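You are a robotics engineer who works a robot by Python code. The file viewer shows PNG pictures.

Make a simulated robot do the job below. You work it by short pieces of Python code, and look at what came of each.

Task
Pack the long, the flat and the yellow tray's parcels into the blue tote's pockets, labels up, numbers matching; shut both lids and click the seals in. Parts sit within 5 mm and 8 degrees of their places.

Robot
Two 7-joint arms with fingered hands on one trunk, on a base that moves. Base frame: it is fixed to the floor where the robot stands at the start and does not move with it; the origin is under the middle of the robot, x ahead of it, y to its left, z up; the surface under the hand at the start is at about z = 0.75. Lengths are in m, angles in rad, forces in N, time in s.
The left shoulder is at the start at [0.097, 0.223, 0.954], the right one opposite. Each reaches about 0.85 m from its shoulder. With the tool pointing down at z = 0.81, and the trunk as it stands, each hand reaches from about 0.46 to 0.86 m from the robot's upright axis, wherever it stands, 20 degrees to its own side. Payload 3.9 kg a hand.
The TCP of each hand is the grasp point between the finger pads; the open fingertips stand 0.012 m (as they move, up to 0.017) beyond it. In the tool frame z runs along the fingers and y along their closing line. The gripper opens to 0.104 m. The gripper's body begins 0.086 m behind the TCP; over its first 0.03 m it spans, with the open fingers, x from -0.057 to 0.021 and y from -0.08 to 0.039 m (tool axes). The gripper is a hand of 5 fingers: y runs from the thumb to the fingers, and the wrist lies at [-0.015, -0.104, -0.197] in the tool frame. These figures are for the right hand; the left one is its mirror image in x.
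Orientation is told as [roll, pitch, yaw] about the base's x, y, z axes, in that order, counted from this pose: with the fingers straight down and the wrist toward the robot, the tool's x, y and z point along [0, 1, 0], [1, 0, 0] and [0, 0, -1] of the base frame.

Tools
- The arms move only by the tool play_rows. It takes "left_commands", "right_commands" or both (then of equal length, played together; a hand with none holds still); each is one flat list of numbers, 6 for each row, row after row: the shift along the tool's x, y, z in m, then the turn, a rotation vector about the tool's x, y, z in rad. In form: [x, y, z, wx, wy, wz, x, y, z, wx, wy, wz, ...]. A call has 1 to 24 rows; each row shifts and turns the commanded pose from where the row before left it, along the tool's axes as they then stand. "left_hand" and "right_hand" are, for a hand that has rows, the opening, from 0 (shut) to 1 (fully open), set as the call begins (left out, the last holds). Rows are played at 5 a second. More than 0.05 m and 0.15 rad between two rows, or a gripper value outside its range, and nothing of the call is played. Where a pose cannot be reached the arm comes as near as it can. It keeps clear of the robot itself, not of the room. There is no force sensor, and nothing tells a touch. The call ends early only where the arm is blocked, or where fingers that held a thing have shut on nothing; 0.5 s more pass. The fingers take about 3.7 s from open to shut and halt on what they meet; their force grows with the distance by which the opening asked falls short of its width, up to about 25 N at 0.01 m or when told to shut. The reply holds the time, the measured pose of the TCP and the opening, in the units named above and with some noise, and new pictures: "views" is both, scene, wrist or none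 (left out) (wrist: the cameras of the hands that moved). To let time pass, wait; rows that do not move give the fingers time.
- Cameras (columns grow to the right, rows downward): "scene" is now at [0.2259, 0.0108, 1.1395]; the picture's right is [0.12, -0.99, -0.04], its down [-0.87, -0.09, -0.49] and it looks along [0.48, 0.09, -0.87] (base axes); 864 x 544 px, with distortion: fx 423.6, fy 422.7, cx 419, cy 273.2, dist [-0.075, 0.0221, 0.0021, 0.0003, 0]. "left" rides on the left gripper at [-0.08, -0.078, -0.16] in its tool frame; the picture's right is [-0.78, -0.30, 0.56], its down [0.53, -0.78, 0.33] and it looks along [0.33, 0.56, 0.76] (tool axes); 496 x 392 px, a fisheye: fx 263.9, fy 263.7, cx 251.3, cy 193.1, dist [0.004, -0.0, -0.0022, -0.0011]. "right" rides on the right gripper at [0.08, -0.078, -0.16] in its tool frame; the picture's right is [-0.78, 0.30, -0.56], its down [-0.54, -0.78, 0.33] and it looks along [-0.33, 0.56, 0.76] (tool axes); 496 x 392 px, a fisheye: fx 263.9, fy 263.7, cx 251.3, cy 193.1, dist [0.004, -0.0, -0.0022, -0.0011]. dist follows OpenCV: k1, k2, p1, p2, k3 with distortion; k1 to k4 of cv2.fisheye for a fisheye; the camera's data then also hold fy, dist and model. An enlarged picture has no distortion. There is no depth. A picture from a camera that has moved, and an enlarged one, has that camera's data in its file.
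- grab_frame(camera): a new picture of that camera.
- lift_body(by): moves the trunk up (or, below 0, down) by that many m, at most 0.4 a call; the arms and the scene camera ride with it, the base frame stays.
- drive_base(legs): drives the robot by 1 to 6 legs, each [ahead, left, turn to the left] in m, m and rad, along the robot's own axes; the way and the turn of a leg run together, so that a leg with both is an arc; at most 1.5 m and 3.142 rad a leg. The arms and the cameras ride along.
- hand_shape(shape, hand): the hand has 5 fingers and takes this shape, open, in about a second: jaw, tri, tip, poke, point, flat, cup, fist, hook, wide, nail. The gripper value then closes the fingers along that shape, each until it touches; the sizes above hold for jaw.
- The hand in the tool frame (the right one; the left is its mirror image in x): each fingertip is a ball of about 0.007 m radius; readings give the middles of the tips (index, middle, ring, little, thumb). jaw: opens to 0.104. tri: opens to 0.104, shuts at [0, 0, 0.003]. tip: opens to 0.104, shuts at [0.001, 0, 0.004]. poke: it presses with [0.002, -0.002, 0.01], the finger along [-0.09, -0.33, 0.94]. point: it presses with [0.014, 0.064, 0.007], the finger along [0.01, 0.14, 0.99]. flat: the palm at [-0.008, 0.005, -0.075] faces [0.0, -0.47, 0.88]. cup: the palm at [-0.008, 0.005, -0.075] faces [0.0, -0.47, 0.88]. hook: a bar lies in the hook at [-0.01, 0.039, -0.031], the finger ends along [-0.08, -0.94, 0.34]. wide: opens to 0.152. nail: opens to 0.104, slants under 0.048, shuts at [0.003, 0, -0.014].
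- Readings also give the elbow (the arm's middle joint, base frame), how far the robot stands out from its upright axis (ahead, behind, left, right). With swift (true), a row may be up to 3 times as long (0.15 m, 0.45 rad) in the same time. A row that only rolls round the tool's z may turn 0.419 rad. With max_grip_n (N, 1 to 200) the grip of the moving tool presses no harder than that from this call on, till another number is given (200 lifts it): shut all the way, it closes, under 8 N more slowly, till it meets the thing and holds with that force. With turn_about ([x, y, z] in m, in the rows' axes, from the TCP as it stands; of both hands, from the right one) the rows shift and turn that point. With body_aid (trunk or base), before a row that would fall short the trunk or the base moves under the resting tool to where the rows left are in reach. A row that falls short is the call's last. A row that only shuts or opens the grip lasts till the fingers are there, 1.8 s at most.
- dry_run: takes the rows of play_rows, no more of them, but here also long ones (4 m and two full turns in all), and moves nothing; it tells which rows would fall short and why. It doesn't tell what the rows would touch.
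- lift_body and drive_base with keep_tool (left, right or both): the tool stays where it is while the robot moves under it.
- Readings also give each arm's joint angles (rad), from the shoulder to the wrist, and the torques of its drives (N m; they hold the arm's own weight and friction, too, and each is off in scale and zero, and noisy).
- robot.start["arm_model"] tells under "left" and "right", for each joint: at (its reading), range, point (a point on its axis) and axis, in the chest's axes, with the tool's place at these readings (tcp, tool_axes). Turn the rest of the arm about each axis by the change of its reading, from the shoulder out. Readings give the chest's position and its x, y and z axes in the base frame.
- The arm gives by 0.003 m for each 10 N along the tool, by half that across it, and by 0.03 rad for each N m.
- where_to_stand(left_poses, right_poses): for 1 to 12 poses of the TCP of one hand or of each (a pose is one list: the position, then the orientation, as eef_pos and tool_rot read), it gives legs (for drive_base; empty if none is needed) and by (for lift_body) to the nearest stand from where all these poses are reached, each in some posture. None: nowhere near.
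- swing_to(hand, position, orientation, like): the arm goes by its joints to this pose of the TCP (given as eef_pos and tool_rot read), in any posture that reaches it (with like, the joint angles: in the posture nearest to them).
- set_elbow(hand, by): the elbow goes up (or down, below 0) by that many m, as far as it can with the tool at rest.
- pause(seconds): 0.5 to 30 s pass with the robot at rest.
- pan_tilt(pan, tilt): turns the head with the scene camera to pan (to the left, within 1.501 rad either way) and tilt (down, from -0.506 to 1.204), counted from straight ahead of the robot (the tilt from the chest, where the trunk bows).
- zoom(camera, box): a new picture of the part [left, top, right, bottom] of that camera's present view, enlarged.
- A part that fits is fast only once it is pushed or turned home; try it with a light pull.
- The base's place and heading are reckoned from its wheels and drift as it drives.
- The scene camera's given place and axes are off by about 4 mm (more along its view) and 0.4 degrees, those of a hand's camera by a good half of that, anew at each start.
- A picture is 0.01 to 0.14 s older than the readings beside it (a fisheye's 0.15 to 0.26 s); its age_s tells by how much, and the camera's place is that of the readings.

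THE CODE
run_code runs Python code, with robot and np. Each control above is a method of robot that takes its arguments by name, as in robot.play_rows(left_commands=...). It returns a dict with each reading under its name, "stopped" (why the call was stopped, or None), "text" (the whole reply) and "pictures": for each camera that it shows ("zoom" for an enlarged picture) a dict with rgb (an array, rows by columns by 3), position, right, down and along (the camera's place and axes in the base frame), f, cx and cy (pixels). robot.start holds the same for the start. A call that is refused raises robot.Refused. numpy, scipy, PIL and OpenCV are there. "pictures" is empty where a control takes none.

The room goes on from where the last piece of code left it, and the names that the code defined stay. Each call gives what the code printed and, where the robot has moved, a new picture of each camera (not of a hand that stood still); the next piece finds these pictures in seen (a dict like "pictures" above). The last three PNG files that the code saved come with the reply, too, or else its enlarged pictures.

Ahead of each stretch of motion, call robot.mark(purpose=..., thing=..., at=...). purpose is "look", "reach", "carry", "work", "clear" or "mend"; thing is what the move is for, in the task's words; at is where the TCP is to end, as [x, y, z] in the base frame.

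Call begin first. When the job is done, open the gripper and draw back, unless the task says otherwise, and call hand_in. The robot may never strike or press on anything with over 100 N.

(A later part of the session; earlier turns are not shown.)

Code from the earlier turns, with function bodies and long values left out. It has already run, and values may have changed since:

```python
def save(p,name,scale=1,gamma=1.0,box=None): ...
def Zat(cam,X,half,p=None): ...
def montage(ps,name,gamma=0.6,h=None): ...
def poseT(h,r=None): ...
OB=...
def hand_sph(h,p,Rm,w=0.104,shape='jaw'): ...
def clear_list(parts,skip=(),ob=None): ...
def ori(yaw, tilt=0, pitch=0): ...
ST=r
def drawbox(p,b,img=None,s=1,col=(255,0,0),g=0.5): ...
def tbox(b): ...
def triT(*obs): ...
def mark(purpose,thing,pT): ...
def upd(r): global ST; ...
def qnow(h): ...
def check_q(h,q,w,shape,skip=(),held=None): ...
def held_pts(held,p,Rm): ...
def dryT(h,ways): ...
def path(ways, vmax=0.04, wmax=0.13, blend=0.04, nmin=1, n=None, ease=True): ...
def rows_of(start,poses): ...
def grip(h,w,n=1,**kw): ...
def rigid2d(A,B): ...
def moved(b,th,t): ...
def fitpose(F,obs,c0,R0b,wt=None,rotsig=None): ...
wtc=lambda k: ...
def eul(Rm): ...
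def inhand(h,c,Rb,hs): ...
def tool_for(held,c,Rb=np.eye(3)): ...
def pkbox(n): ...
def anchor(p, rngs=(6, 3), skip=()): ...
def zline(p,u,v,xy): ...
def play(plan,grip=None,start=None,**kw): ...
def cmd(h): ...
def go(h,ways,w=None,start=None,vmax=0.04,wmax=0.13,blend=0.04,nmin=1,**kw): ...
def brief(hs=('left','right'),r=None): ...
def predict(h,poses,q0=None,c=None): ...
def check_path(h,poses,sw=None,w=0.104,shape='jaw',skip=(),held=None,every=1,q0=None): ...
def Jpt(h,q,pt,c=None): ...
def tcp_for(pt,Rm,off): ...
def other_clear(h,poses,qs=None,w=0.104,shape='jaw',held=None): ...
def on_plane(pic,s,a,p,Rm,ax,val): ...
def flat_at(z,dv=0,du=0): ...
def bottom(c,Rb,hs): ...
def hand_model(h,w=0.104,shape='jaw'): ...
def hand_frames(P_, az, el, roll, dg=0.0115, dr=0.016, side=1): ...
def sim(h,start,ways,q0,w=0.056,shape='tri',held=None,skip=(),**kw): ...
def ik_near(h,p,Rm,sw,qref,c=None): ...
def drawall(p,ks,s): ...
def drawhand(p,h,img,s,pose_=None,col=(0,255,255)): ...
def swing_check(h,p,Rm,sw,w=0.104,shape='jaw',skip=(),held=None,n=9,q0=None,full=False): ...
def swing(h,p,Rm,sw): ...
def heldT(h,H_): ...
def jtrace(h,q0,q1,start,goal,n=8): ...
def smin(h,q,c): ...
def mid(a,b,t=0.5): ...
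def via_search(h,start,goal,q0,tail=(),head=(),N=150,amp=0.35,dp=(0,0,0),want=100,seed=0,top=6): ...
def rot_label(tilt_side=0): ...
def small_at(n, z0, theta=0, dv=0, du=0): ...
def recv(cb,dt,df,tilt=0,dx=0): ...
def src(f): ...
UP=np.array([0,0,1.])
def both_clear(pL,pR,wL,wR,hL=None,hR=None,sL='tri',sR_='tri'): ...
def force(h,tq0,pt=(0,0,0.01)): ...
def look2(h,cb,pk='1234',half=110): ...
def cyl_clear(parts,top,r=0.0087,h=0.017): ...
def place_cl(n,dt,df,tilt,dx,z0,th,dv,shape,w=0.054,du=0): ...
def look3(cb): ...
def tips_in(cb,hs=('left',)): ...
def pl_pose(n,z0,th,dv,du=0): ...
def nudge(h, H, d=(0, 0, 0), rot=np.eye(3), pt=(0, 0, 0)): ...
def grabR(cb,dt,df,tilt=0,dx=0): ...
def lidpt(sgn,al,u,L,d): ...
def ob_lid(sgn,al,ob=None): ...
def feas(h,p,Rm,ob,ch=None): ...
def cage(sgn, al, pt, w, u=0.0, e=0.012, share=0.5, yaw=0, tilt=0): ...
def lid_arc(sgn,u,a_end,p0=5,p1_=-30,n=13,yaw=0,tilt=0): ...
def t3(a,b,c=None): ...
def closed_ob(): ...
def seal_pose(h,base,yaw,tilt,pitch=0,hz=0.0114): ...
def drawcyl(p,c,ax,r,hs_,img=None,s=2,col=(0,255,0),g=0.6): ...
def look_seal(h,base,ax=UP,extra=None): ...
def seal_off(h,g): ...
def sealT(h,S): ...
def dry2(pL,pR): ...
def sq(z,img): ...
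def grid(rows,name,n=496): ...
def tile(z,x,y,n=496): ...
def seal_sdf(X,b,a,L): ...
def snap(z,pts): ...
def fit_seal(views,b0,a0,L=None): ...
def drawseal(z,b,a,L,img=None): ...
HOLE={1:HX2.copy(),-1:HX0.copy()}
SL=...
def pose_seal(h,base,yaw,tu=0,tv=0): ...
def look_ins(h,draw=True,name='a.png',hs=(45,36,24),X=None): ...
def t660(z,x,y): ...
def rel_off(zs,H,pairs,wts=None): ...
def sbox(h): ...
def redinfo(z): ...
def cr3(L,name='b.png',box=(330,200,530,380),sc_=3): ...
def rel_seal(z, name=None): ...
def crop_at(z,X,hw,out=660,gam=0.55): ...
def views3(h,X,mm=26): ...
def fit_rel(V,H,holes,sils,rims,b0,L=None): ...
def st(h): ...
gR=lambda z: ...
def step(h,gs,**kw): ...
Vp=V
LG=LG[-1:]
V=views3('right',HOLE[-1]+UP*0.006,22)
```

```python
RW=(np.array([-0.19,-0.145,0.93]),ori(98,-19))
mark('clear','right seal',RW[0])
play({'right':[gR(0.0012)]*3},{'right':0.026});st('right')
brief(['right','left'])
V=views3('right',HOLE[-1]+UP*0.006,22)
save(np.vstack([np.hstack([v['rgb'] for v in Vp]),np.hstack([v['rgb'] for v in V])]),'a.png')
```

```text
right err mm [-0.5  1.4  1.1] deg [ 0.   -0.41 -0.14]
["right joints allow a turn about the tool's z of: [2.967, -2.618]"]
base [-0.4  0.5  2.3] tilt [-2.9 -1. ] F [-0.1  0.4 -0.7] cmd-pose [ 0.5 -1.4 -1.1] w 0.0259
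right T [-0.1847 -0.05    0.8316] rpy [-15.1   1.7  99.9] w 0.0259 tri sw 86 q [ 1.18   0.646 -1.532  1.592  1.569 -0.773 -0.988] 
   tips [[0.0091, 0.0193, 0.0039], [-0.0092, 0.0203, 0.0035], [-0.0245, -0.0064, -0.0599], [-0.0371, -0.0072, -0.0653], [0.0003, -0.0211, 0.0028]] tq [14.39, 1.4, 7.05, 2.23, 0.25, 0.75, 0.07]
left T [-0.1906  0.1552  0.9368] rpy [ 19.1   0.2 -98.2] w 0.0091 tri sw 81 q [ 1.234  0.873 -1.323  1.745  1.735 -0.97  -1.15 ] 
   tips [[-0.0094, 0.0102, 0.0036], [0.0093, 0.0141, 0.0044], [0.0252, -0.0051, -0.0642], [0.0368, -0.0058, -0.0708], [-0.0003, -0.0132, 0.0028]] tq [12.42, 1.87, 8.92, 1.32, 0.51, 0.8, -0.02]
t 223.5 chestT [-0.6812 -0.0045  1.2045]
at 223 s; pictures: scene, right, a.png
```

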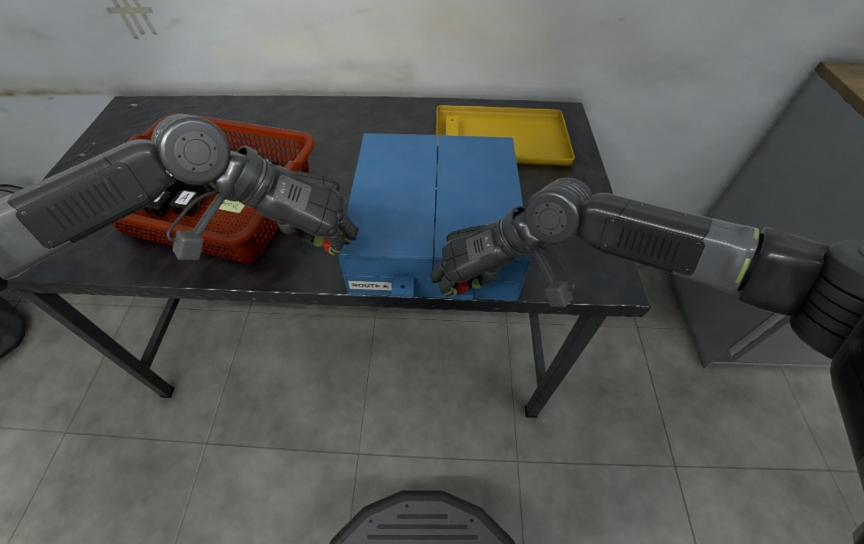

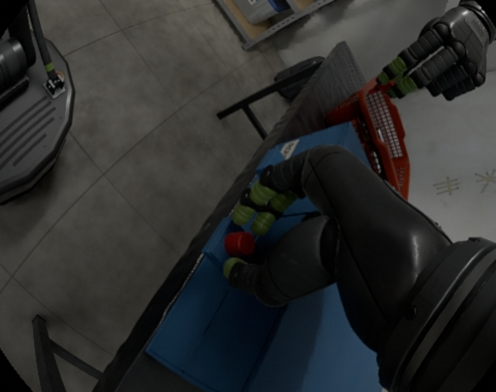

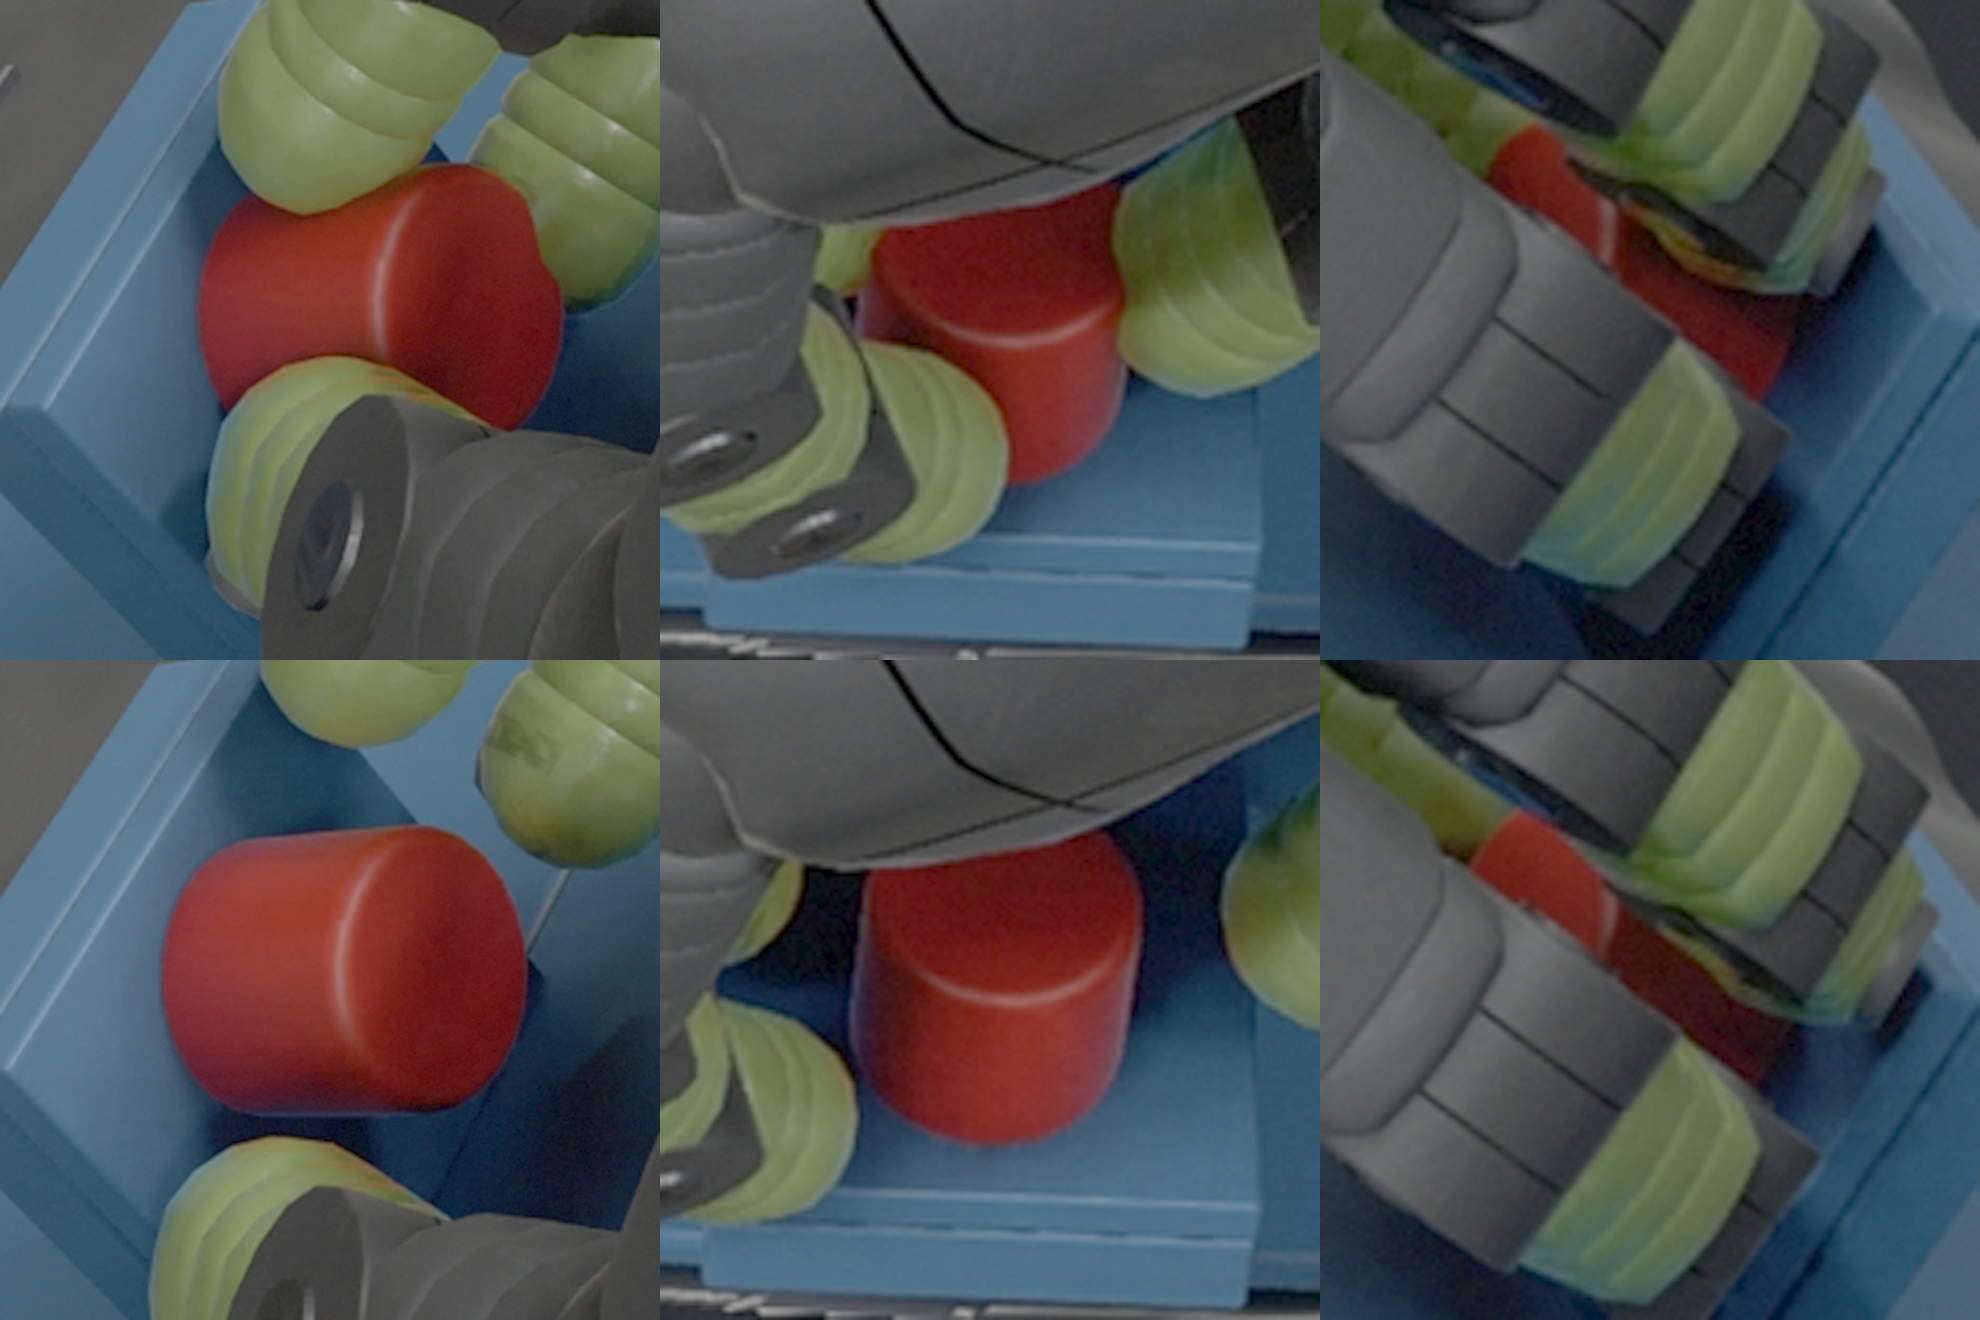

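```python
p,Rm=poseT('left');b,a=sealT('left',SL)
zl=Zat('left',b+a*0.008,45);zs_=Zat('scene',b+a*0.008,72)
SL=(Rm.T@(b+np.array([0.0018,-0.0016,-0.0016])-p),SL[1]);b2,_=sealT('left',SL)
montage([drawseal(zl,b,a,0.0145),drawseal(zl,b2,a,0.0145),drawseal(zs_,b2,a,0.0145)[300:800,600:1100]],'a.png',gamma=1,h=640)
OB['sealR']=(HOLE[-1]+UP*0.008,np.eye(3),np.array([0.0075,0.0075,0.008]))
for tu in(-2,-1,0):
    g=pose_seal('left',HOLE[1],100,tu);print(tu,clear_list(hand_sph('left',*g,0.010,'tri'))[:2])
gpre=pose_seal('left',HOLE[1]+UP*0.0195,100,-1)
cR=cmd('right');cL=cmd('left')
wR=[cR,(cR[0]+np.array([-0.005,0,0.04]),cR[1]),(np.array([-0.192,-0.11,0.915]),RW[1]),RW]
wL=[cL,(gpre[0]+np.array([-0.003,0.012,0.055]),gpre[1]),(gpre[0]+np.array([-0.001,0,0.02]),gpre[1]),gpre]
PR=path(wR,0.03,0.13,0.02);PL=path(wL,0.025,0.13,0.03);print(len(PR),len(PL))
PL=[cL]*1+PL;PR=PR+[PR[-1]]*(len(PL)-len(PR))
check_path('right',PR,None,0.026,'tri');check_path('left',PL,None,0.010,'tri')
print(both_clear(PL,PR,0.01,0.026));print(dry2(PL,PR))
```

```text
-2 [(0.0016, 'index', 'tab1'), (0.0035, 'little', 'lids')]
-1 [(0.0018, 'index', 'tab1'), (0.0029, 'little', 'lids')]
0 [(0.002, 'index', 'tab1'), (0.002, 'ring', 'lids')]
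7 8
0 [-0.186 -0.051  0.841] sw 86 j0.91 (0.0062, 'index', 'sealR') (0.1209, 'fore', 'lids')  body 0.254
1 [-0.188 -0.054  0.866] sw 85 j0.85 (0.017, 'middle', 'lids') (0.1451, 'fore', 'lids')  body 0.250
2 [-0.19  -0.072  0.886] sw 86 j0.79 (0.023, 'middle', 'lids') (0.166, 'fore', 'lids')  body 0.244
3 [-0.191 -0.094  0.903] sw 86 j0.73 (0.0352, 'middle', 'lids') (0.1853, 'fore', 'lids')  body 0.241
4 [-0.191 -0.117  0.918] sw 86 j0.69 (0.0475, 'thumb', 'lids') (0.2046, 'fore', 'lids')  body 0.243
5 [-0.19  -0.137  0.927] sw 87 j0.69 (0.0549, 'thumb', 'lids') (0.2188, 'fore', 'lids')  body 0.249
6 [-0.19  -0.145  0.93 ] sw 87 j0.69 (0.0582, 'thumb', 'lids') (0.2243, 'fore', 'lids')  body 0.252
7 [-0.19  -0.145  0.93 ] sw 87 j0.69 (0.0582, 'thumb', 'lids') (0.2243, 'fore', 'lids')  body 0.252
8 [-0.19  -0.145  0.93 ] sw 87 j0.69 (0.0582, 'thumb', 'lids') (0.2243, 'fore', 'lids')  body 0.252
0 [-0.191  0.155  0.937] sw 81 j0.77 (0.0645, 'middle', 'lids') (0.2004, 'fore', 'basket')  body 0.267
1 [-0.19   0.146  0.934] sw 81 j0.78 (0.0613, 'middle', 'lids') (0.1974, 'fore', 'basket')  body 0.266
2 [-0.189  0.127  0.926] sw 81 j0.80 (0.054, 'middle', 'lids') (0.1915, 'fore', 'basket')  body 0.264
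3 [-0.187  0.105  0.918] sw 80 j0.82 (0.046, 'middle', 'lids') (0.1869, 'fore', 'basket')  body 0.262
4 [-0.185  0.083  0.91 ] sw 80 j0.85 (0.0375, 'middle', 'lids') (0.1827, 'fore', 'basket')  body 0.263
5 [-0.184  0.065  0.895] sw 80 j0.89 (0.024, 'middle', 'lids') (0.1683, 'fore', 'lids')  body 0.264
6 [-0.183  0.056  0.874] sw 79 j0.93 (0.0102, 'middle', 'lids') (0.1465, 'fore', 'lids')  body 0.260
7 [-0.182  0.053  0.855] sw 79 j0.96 (0.0087, 'middle', 'lids') (0.1282, 'fore', 'lids')  body 0.258
8 [-0.181  0.052  0.848] sw 79 j0.98 (0.0083, 'middle', 'lids') (0.1214, 'fore', 'lids')  body 0.257
[0.122, 0.107, 0.094, 0.089, 0.09, 0.097, 0.104, 0.107, 0.108]
every row is in reach
at 223 s; pictures: scene, a.png
```

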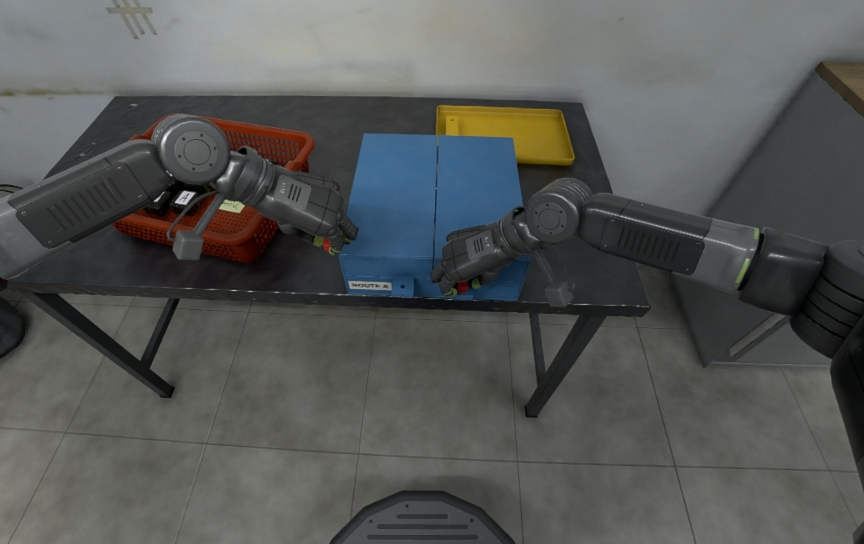

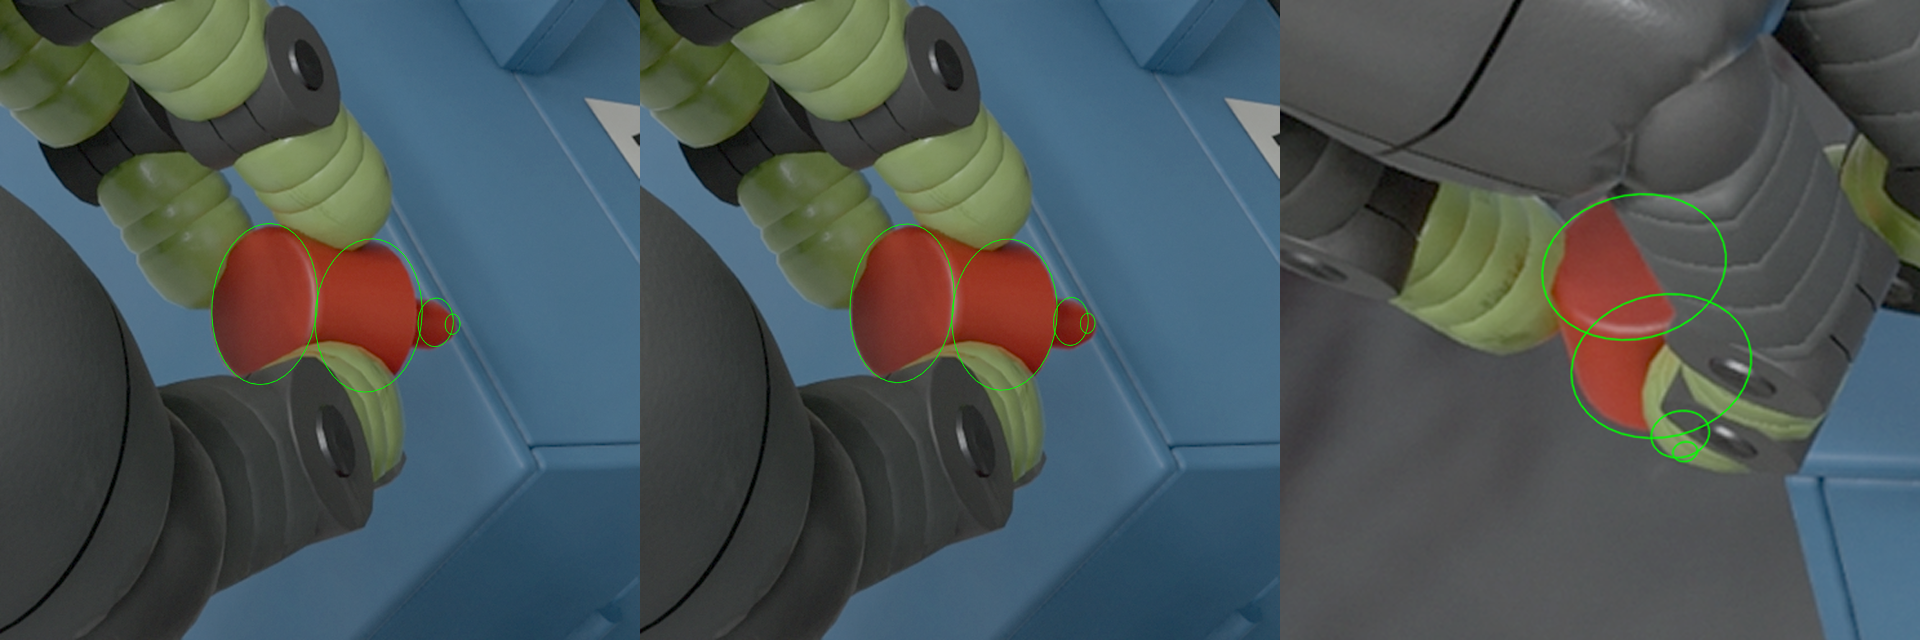

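```python
mark('carry','left seal',pose_seal('left',HOLE[1],100,-1)[0])
r=play({'left':PL,'right':PR})
upd(robot.pause(seconds=0.5))
TQL=np.array(ST['left_joint torques']);st('left');brief(['left','right'])
V=views3('left',HOLE[1]+UP*0.015,24)
save(np.hstack([v['rgb'] for v in V]),'a.png')
```

```text
left err mm [ 0.6  2.2 -2.8] deg [ 0.   -0.08  0.14]
right err mm [ 0.8 -0.1  0.7] deg [ 0.14 -0.18 -0.07]
["left joints allow a turn about the tool's z of: [2.618, -3.142]", "right joints allow a turn about the tool's z of: [2.443, -2.793]"]
base [ 0.6  2.2 16.6] tilt [-1.  0.] F [0. 0. 0.] cmd-pose [-0.6 -2.2  2.9] w 0.0091
left T [-0.1805  0.0545  0.8454] rpy [ 16.7  -1.5 -99.9] w 0.0091 tri sw 79 q [ 1.126  0.579 -1.414  1.534  1.616 -0.834 -1.122] 
   tips [[-0.0094, 0.0102, 0.0036], [0.0093, 0.0141, 0.0044], [0.0252, -0.0051, -0.0642], [0.0368, -0.0058, -0.0708], [-0.0003, -0.0132, 0.0028]] tq [13.77, 1.04, 8.34, 2.52, 0.45, 0.77, 0.02]
right T [-0.1892 -0.1451  0.9307] rpy [-19.2  -0.1  97.9] w 0.0267 tri sw 86 q [ 1.272  0.974 -1.417  1.827  1.723 -0.864 -1.073] 
   tips [[0.0085, 0.0206, 0.0046], [-0.0092, 0.0203, 0.0035], [-0.0245, -0.0068, -0.0552], [-0.0358, -0.0079, -0.0619], [0.0003, -0.0211, 0.0028]] tq [12.89, 1.79, 7.54, 1.4, 0.34, 0.72, 0.05]
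t 227.0 chestT [-0.6823 -0.0044  1.2059]
at 227 s; pictures: scene, right, left, a.png
```

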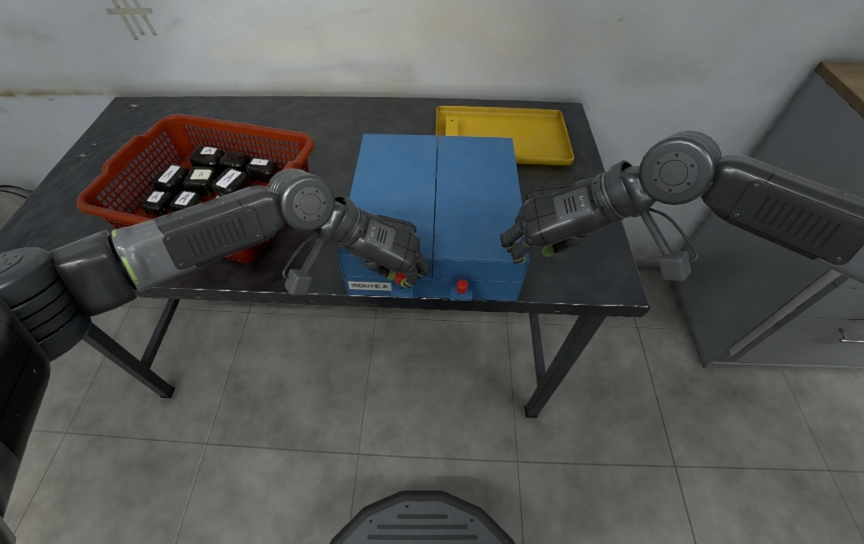

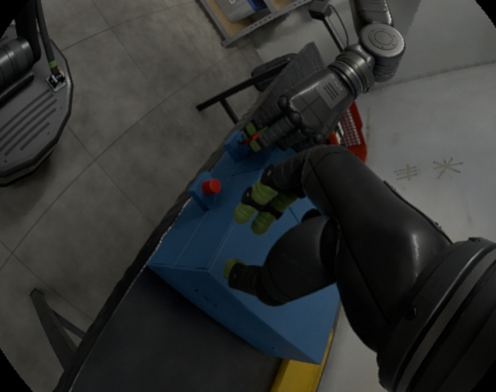

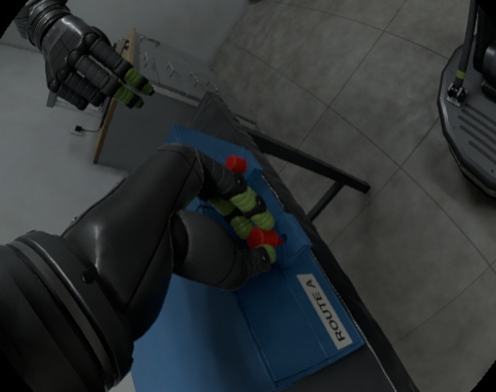

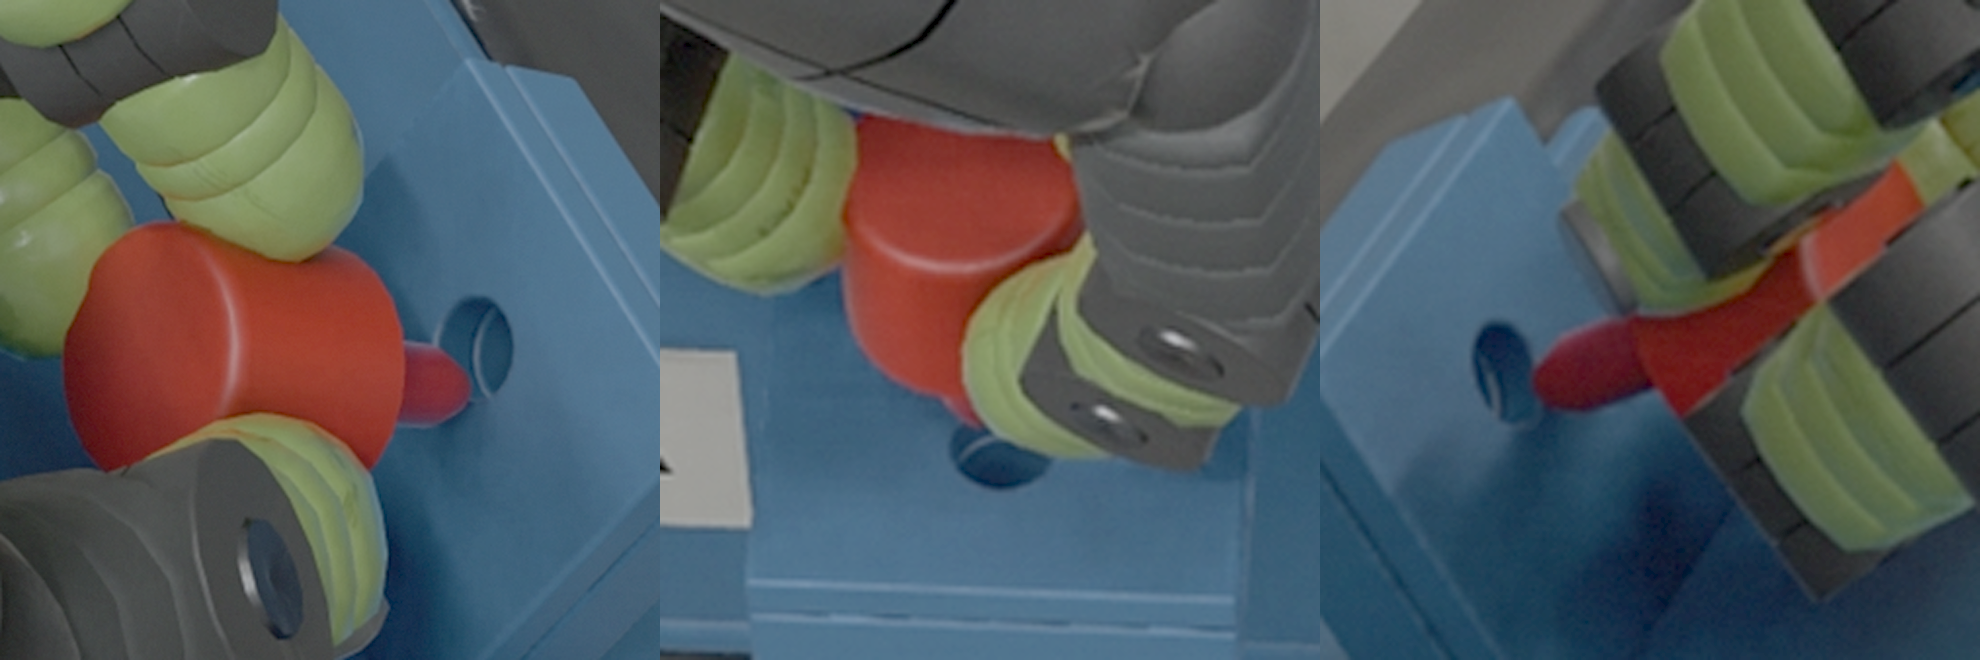

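```python
fl=fit_rel(V,HOLE[1],[(475,350),(1001,446),(1506,374)],
 [[(471,387),(458,364),(436,345),(415,342),(455,414),(430,425),(405,424),(404,360),(396,310),(370,268),(396,420),(378,460),(160,222),(120,235),(65,365),(75,420),(100,462)],
  [(843,280),(852,335),(880,370),(920,391),(950,405),(968,423)],
  [(1534,382),(1548,405),(1580,410),(1630,394),(1548,355),(1570,333),(1615,319),(1660,385),(1680,412),(1905,175),(1922,203)]],
 [[(212,262),(232,320),(234,370)],[(865,232),(900,257),(950,267),(1000,262),(1050,235)],[(1806,258),(1815,290)]],HOLE[1]+UP*0.017)
d=rel_off(V,HOLE[1],[((475,350),(461,386)),None,((1506,374),(1542,380))])
```

```text
base [ 2.   1.9 16.2] tip [2.4 1.8 0.9] tilt u -1.5 v 0.4 L 0.0152 rms 0.29
[ 0.1  0.1  0.1  0.1  0.2  0.2 -0.   0.1 -1.2  0.5  0.4 -0.1  0.5  0.2  0.4  0.2  0.1  0.  -0.1 -0.2 -0.   0.2  0.4  0.5  0.5 -0.4  0.1 -0.1 -0.1 -0.2 -0.
  0.1 -0.1  0.3 -0.1 -0.  -0.3 -0.1 -0.4 -0.1 -0.  -0.1 -0.2 -0.1 -0. ]
d mm [2.09 1.8  1.  ] res [-0.04  0.03 -0.04 -0.02]
at 227 s; pictures: none, as the robot has not moved
```

```python
p,Rm=poseT('left');SL=(Rm.T@(fl[0]-p),Rm.T@fl[1])
c0=cmd('left');mark('work','left seal',p-(fl[0]-HOLE[1]))
r=play({'left':[(c0[0]+np.array([-0.0020,-0.0015,-d]),c0[1]) for d in(0.0,0.002,0.005)]})
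st('left')
V=views3('left',HOLE[1]+UP*0.012,22)
save(np.hstack([v['rgb'] for v in V]),'a.png')
```

```text
left err mm [ 1.5 -0.3 -0.1] deg [-0.05 -0.01  0.14]
["left joints allow a turn about the tool's z of: [2.618, -2.967]"]
base [ 0.9 -2.2 14. ] tilt [-1.6  0.4] F [ 0.5 -0.6 -1. ] cmd-pose [-1.5  0.3  0.1] w 0.0091
at 228 s; pictures: scene, left, a.png
```

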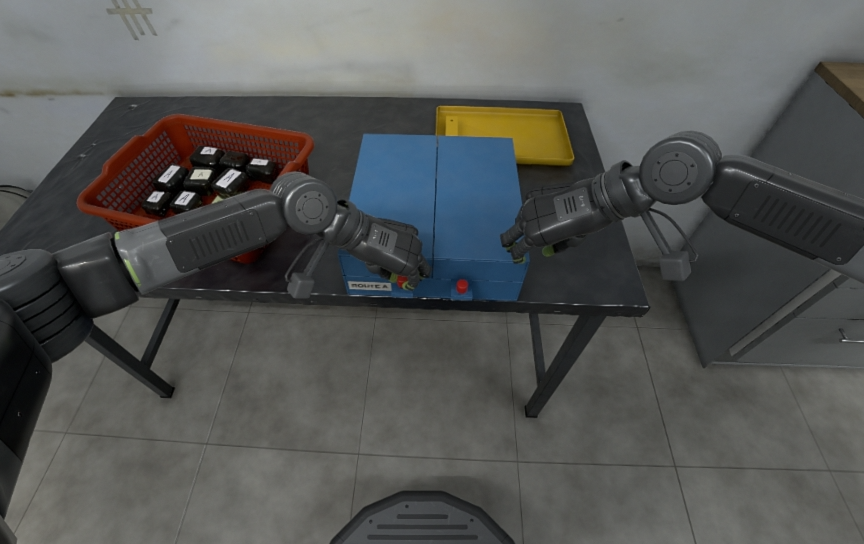

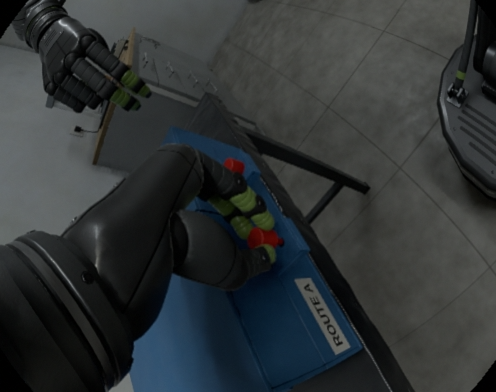

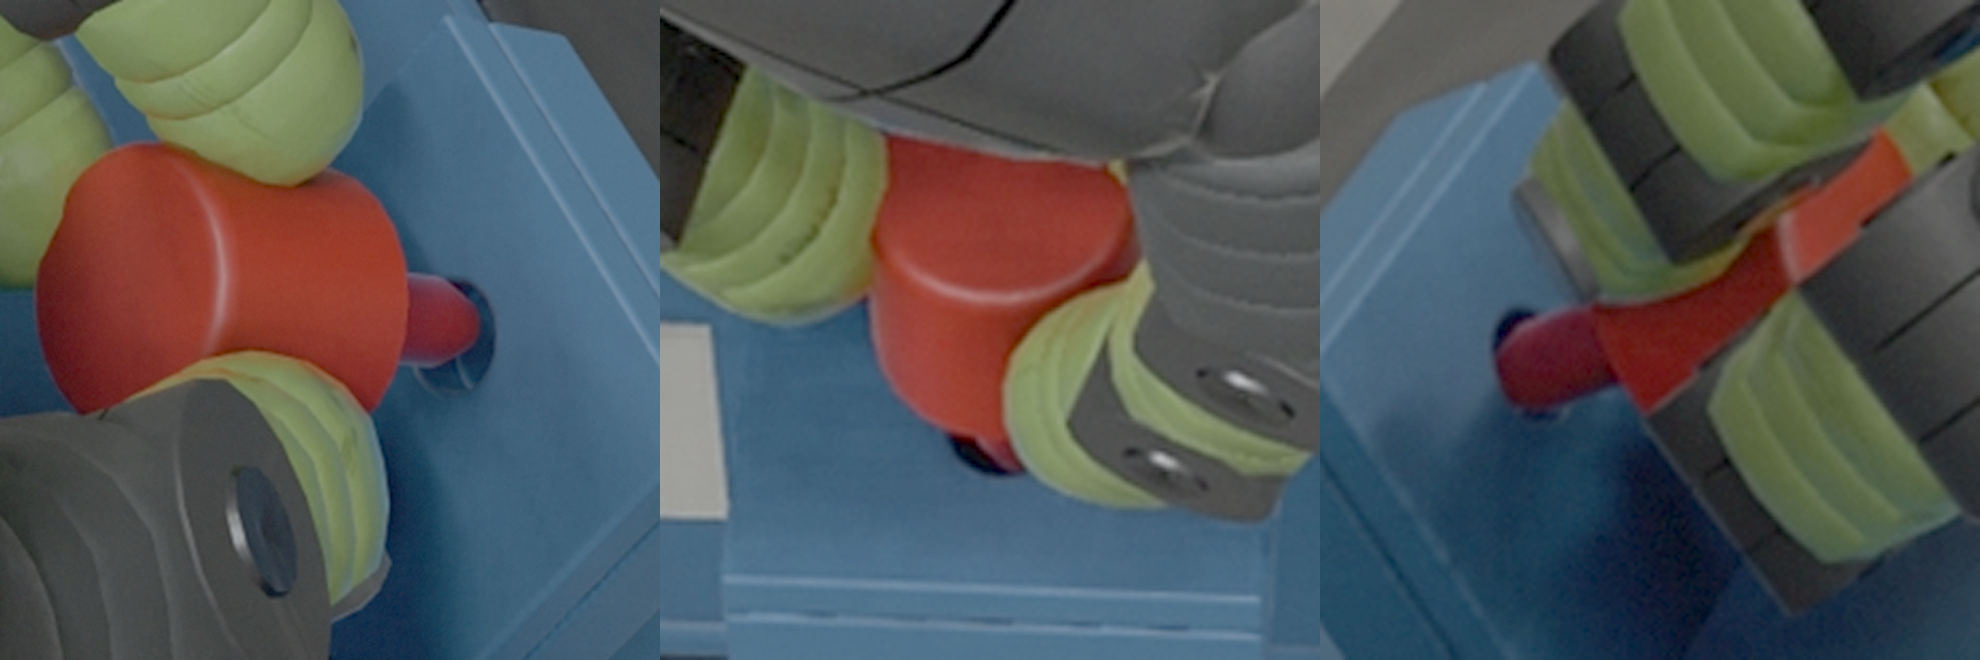

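```python
c0=cmd('left');bc=c0[0]+c0[1]@SL[0]-HOLE[1];print(bc)
RL_=c0[1];OFL=np.array([-0.0009,-0.0002,0])
gL=lambda z:(HOLE[1]+OFL+UP*z-RL_@SL[0],RL_)
r=play({'left':[gL(0.013),gL(0.010),gL(0.007),gL(0.004)]})
st('left');print(ST['left_joint torques'])
V=views3('left',HOLE[1]+UP*0.006,22)
save(np.hstack([v['rgb'] for v in V]),'a.png')
```

```text
[-0.0006 -0.0018  0.0141]
left err mm [0.8 1.9 0.7] deg [-0.05 -0.01  0.08]
["left joints allow a turn about the tool's z of: [2.618, -2.967]"]
base [-0.1  1.7  4.7] tilt [-1.6  0.4] F [ 1.1  0.1 -1.6] cmd-pose [-0.8 -1.9 -0.7] w 0.0091
[13.36, 1.33, 8.19, 1.85, 0.32, 0.68, -0.03]
at 229 s; pictures: scene, left, a.png
```

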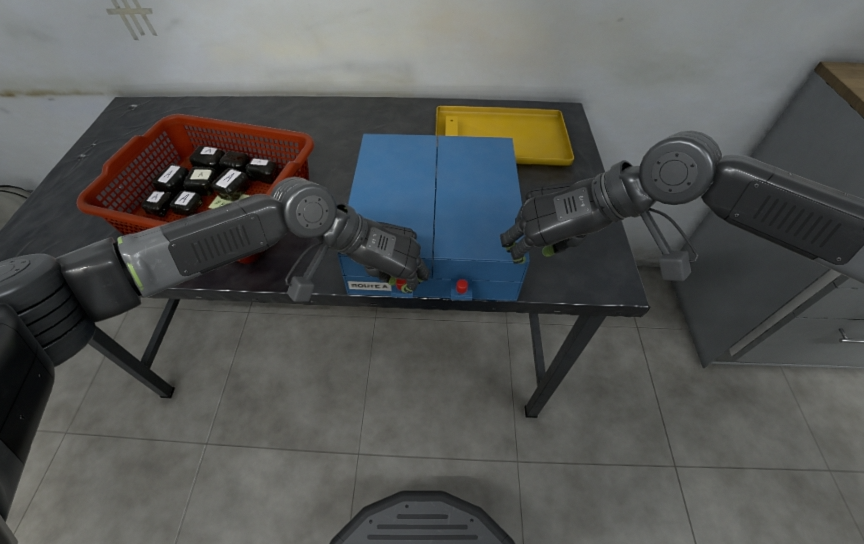

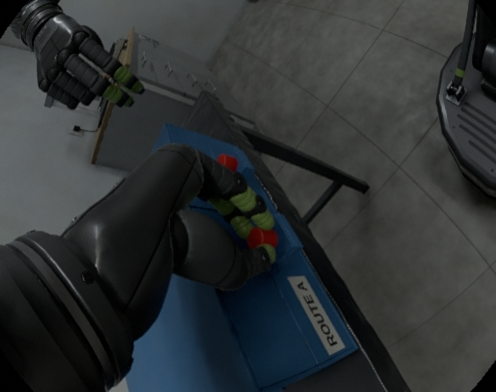

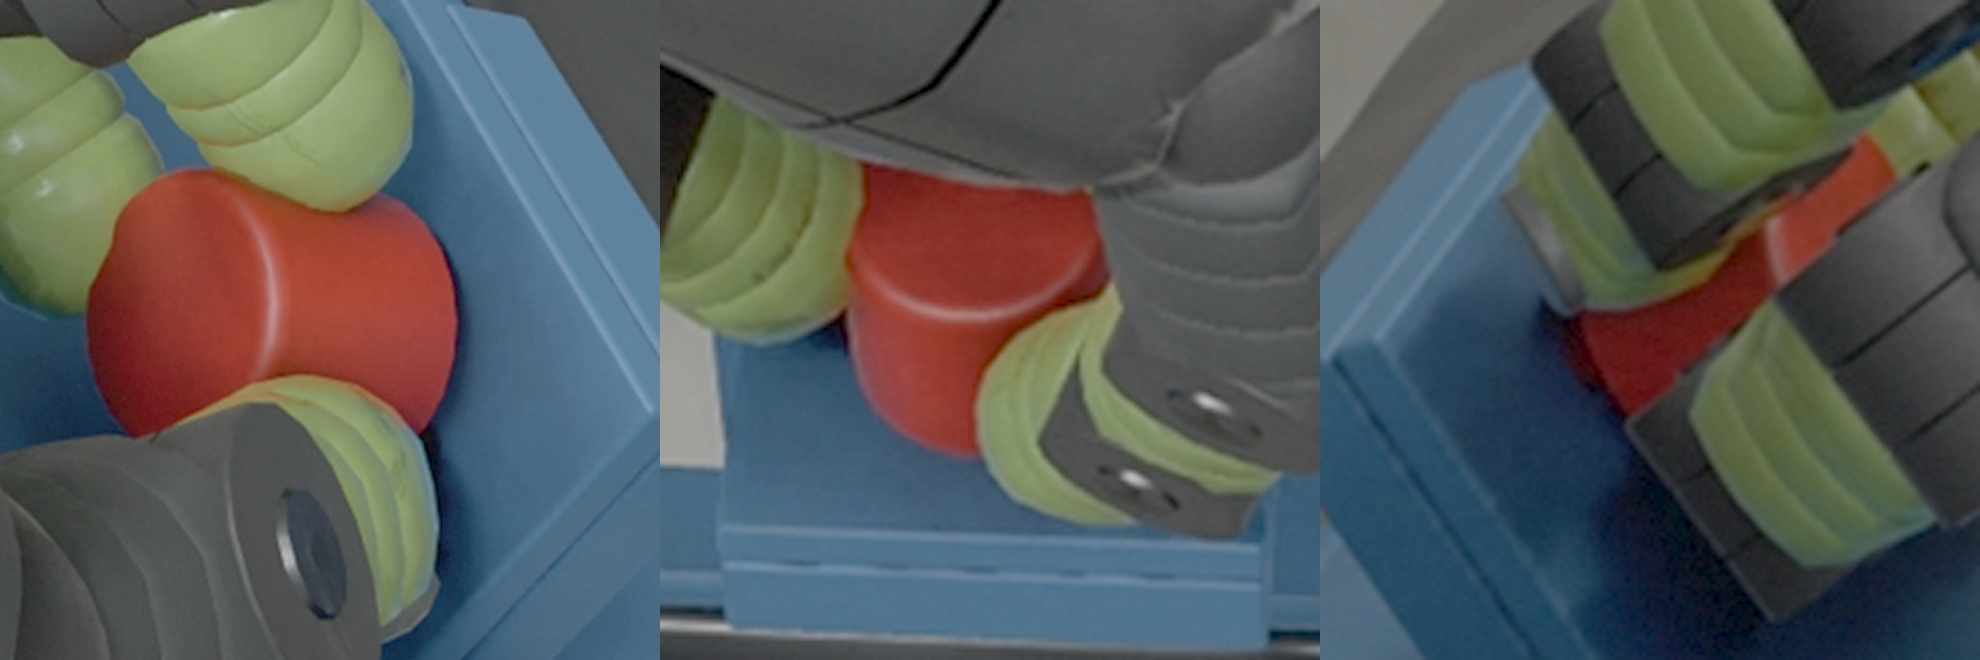

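```python
TQL=(TQL+np.array(ST['left_joint torques']))/2
OFL=np.array([-0.0007,-0.0003,0])
r=play({'left':[gL(0.001),gL(-0.002),gL(-0.005),gL(-0.008),gL(-0.010)]},{'left':0.0},max_grip_n=16)
st('left')
upd(robot.pause(seconds=0.5));st('left')
Vp=views3('left',HOLE[1]+UP*0.006,22)
save(np.hstack([v['rgb'] for v in Vp]),'a.png')
```

```text
left err mm [ 0.2 -0.3  9.6] deg [-0.6  -0.21  0.37]
["left joints allow a turn about the tool's z of: [2.618, -2.793]"]
base [-0.4 -0.7 -0.4] tilt [-1.8  1. ] F [  0.4  -0.4 -16.8] cmd-pose [-0.2  0.3 -9.6] w 0.0091
base [-0.4 -0.7 -0.4] tilt [-1.8  1. ] F [  1.2  -0.8 -17.7] cmd-pose [-0.2  0.3 -9.6] w 0.0091
at 231 s; pictures: scene, left, a.png
```

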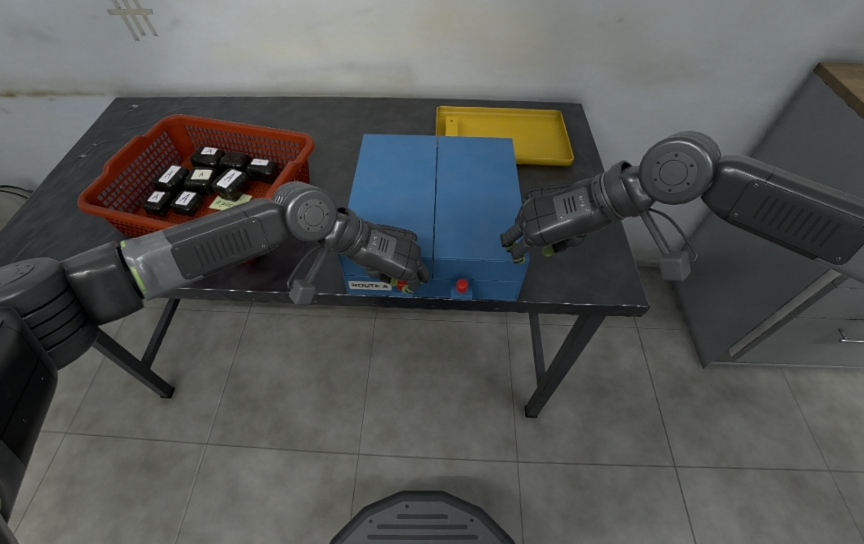

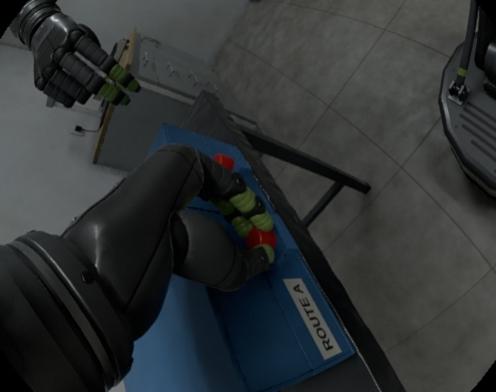

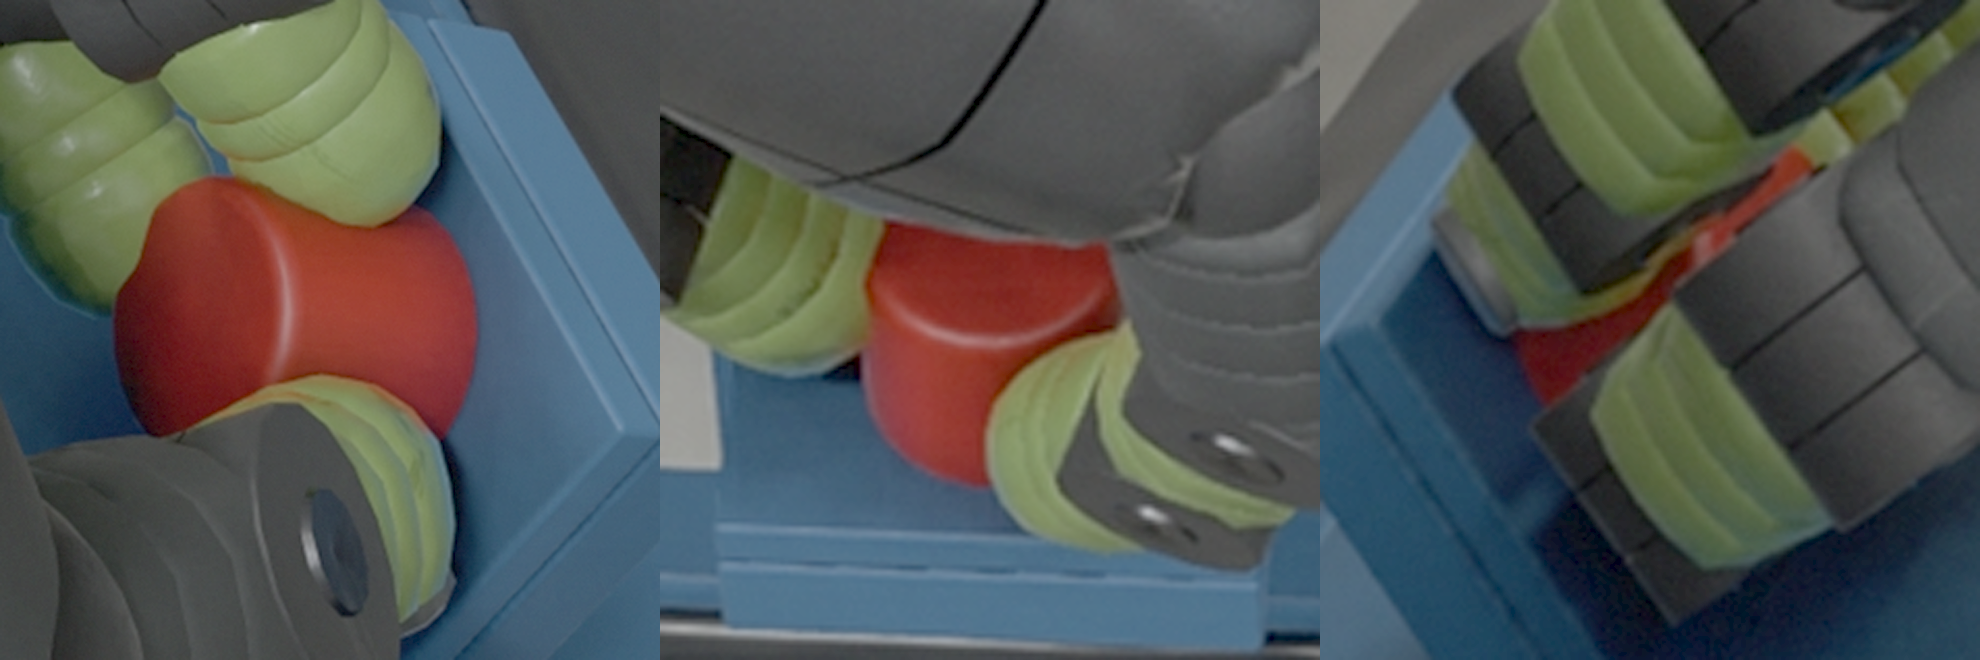

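```python
OFL=np.array([-0.0005,-0.0002,0])
play({'left':[gL(-0.004),gL(0.0),gL(0.0024)]});st('left')
upd(robot.pause(seconds=0.5));st('left')
V=views3('left',HOLE[1]+UP*0.006,22)
save(np.vstack([np.hstack([v['rgb'] for v in Vp]),np.hstack([v['rgb'] for v in V])]),'a.png')
brief(['left'])
```

```text
left err mm [ 0.1  0.4 -2.2] deg [-0.14  0.12  0.08]
["left joints allow a turn about the tool's z of: [2.618, -2.967]"]
base [-0.5  0.2  0.2] tilt [-1.5  0.5] F [-2.1  3.4  2.2] cmd-pose [-0.1 -0.4  2.2] w 0.0081
base [-0.7  0.3  0.1] tilt [-1.5  0.4] F [-1.3  2.9  1.2] cmd-pose [ 0.1 -0.5  2.3] w 0.0081
left T [-0.1832  0.053   0.8293] rpy [ 16.7  -1.5 -99.9] w 0.0081 tri sw 79 q [ 1.091  0.571 -1.41   1.515  1.604 -0.82  -1.147] 
   tips [[-0.0084, 0.0109, 0.0045], [0.0101, 0.0125, 0.004], [0.0252, -0.0051, -0.0642], [0.0368, -0.0058, -0.0708], [0.0005, -0.0123, 0.0026]] tq [13.68, 2.65, 8.05, 1.88, 0.31, 0.33, 0.02]
t 232.5 chestT [-0.6829 -0.006   1.2065]
at 233 s; pictures: scene, a.png
```

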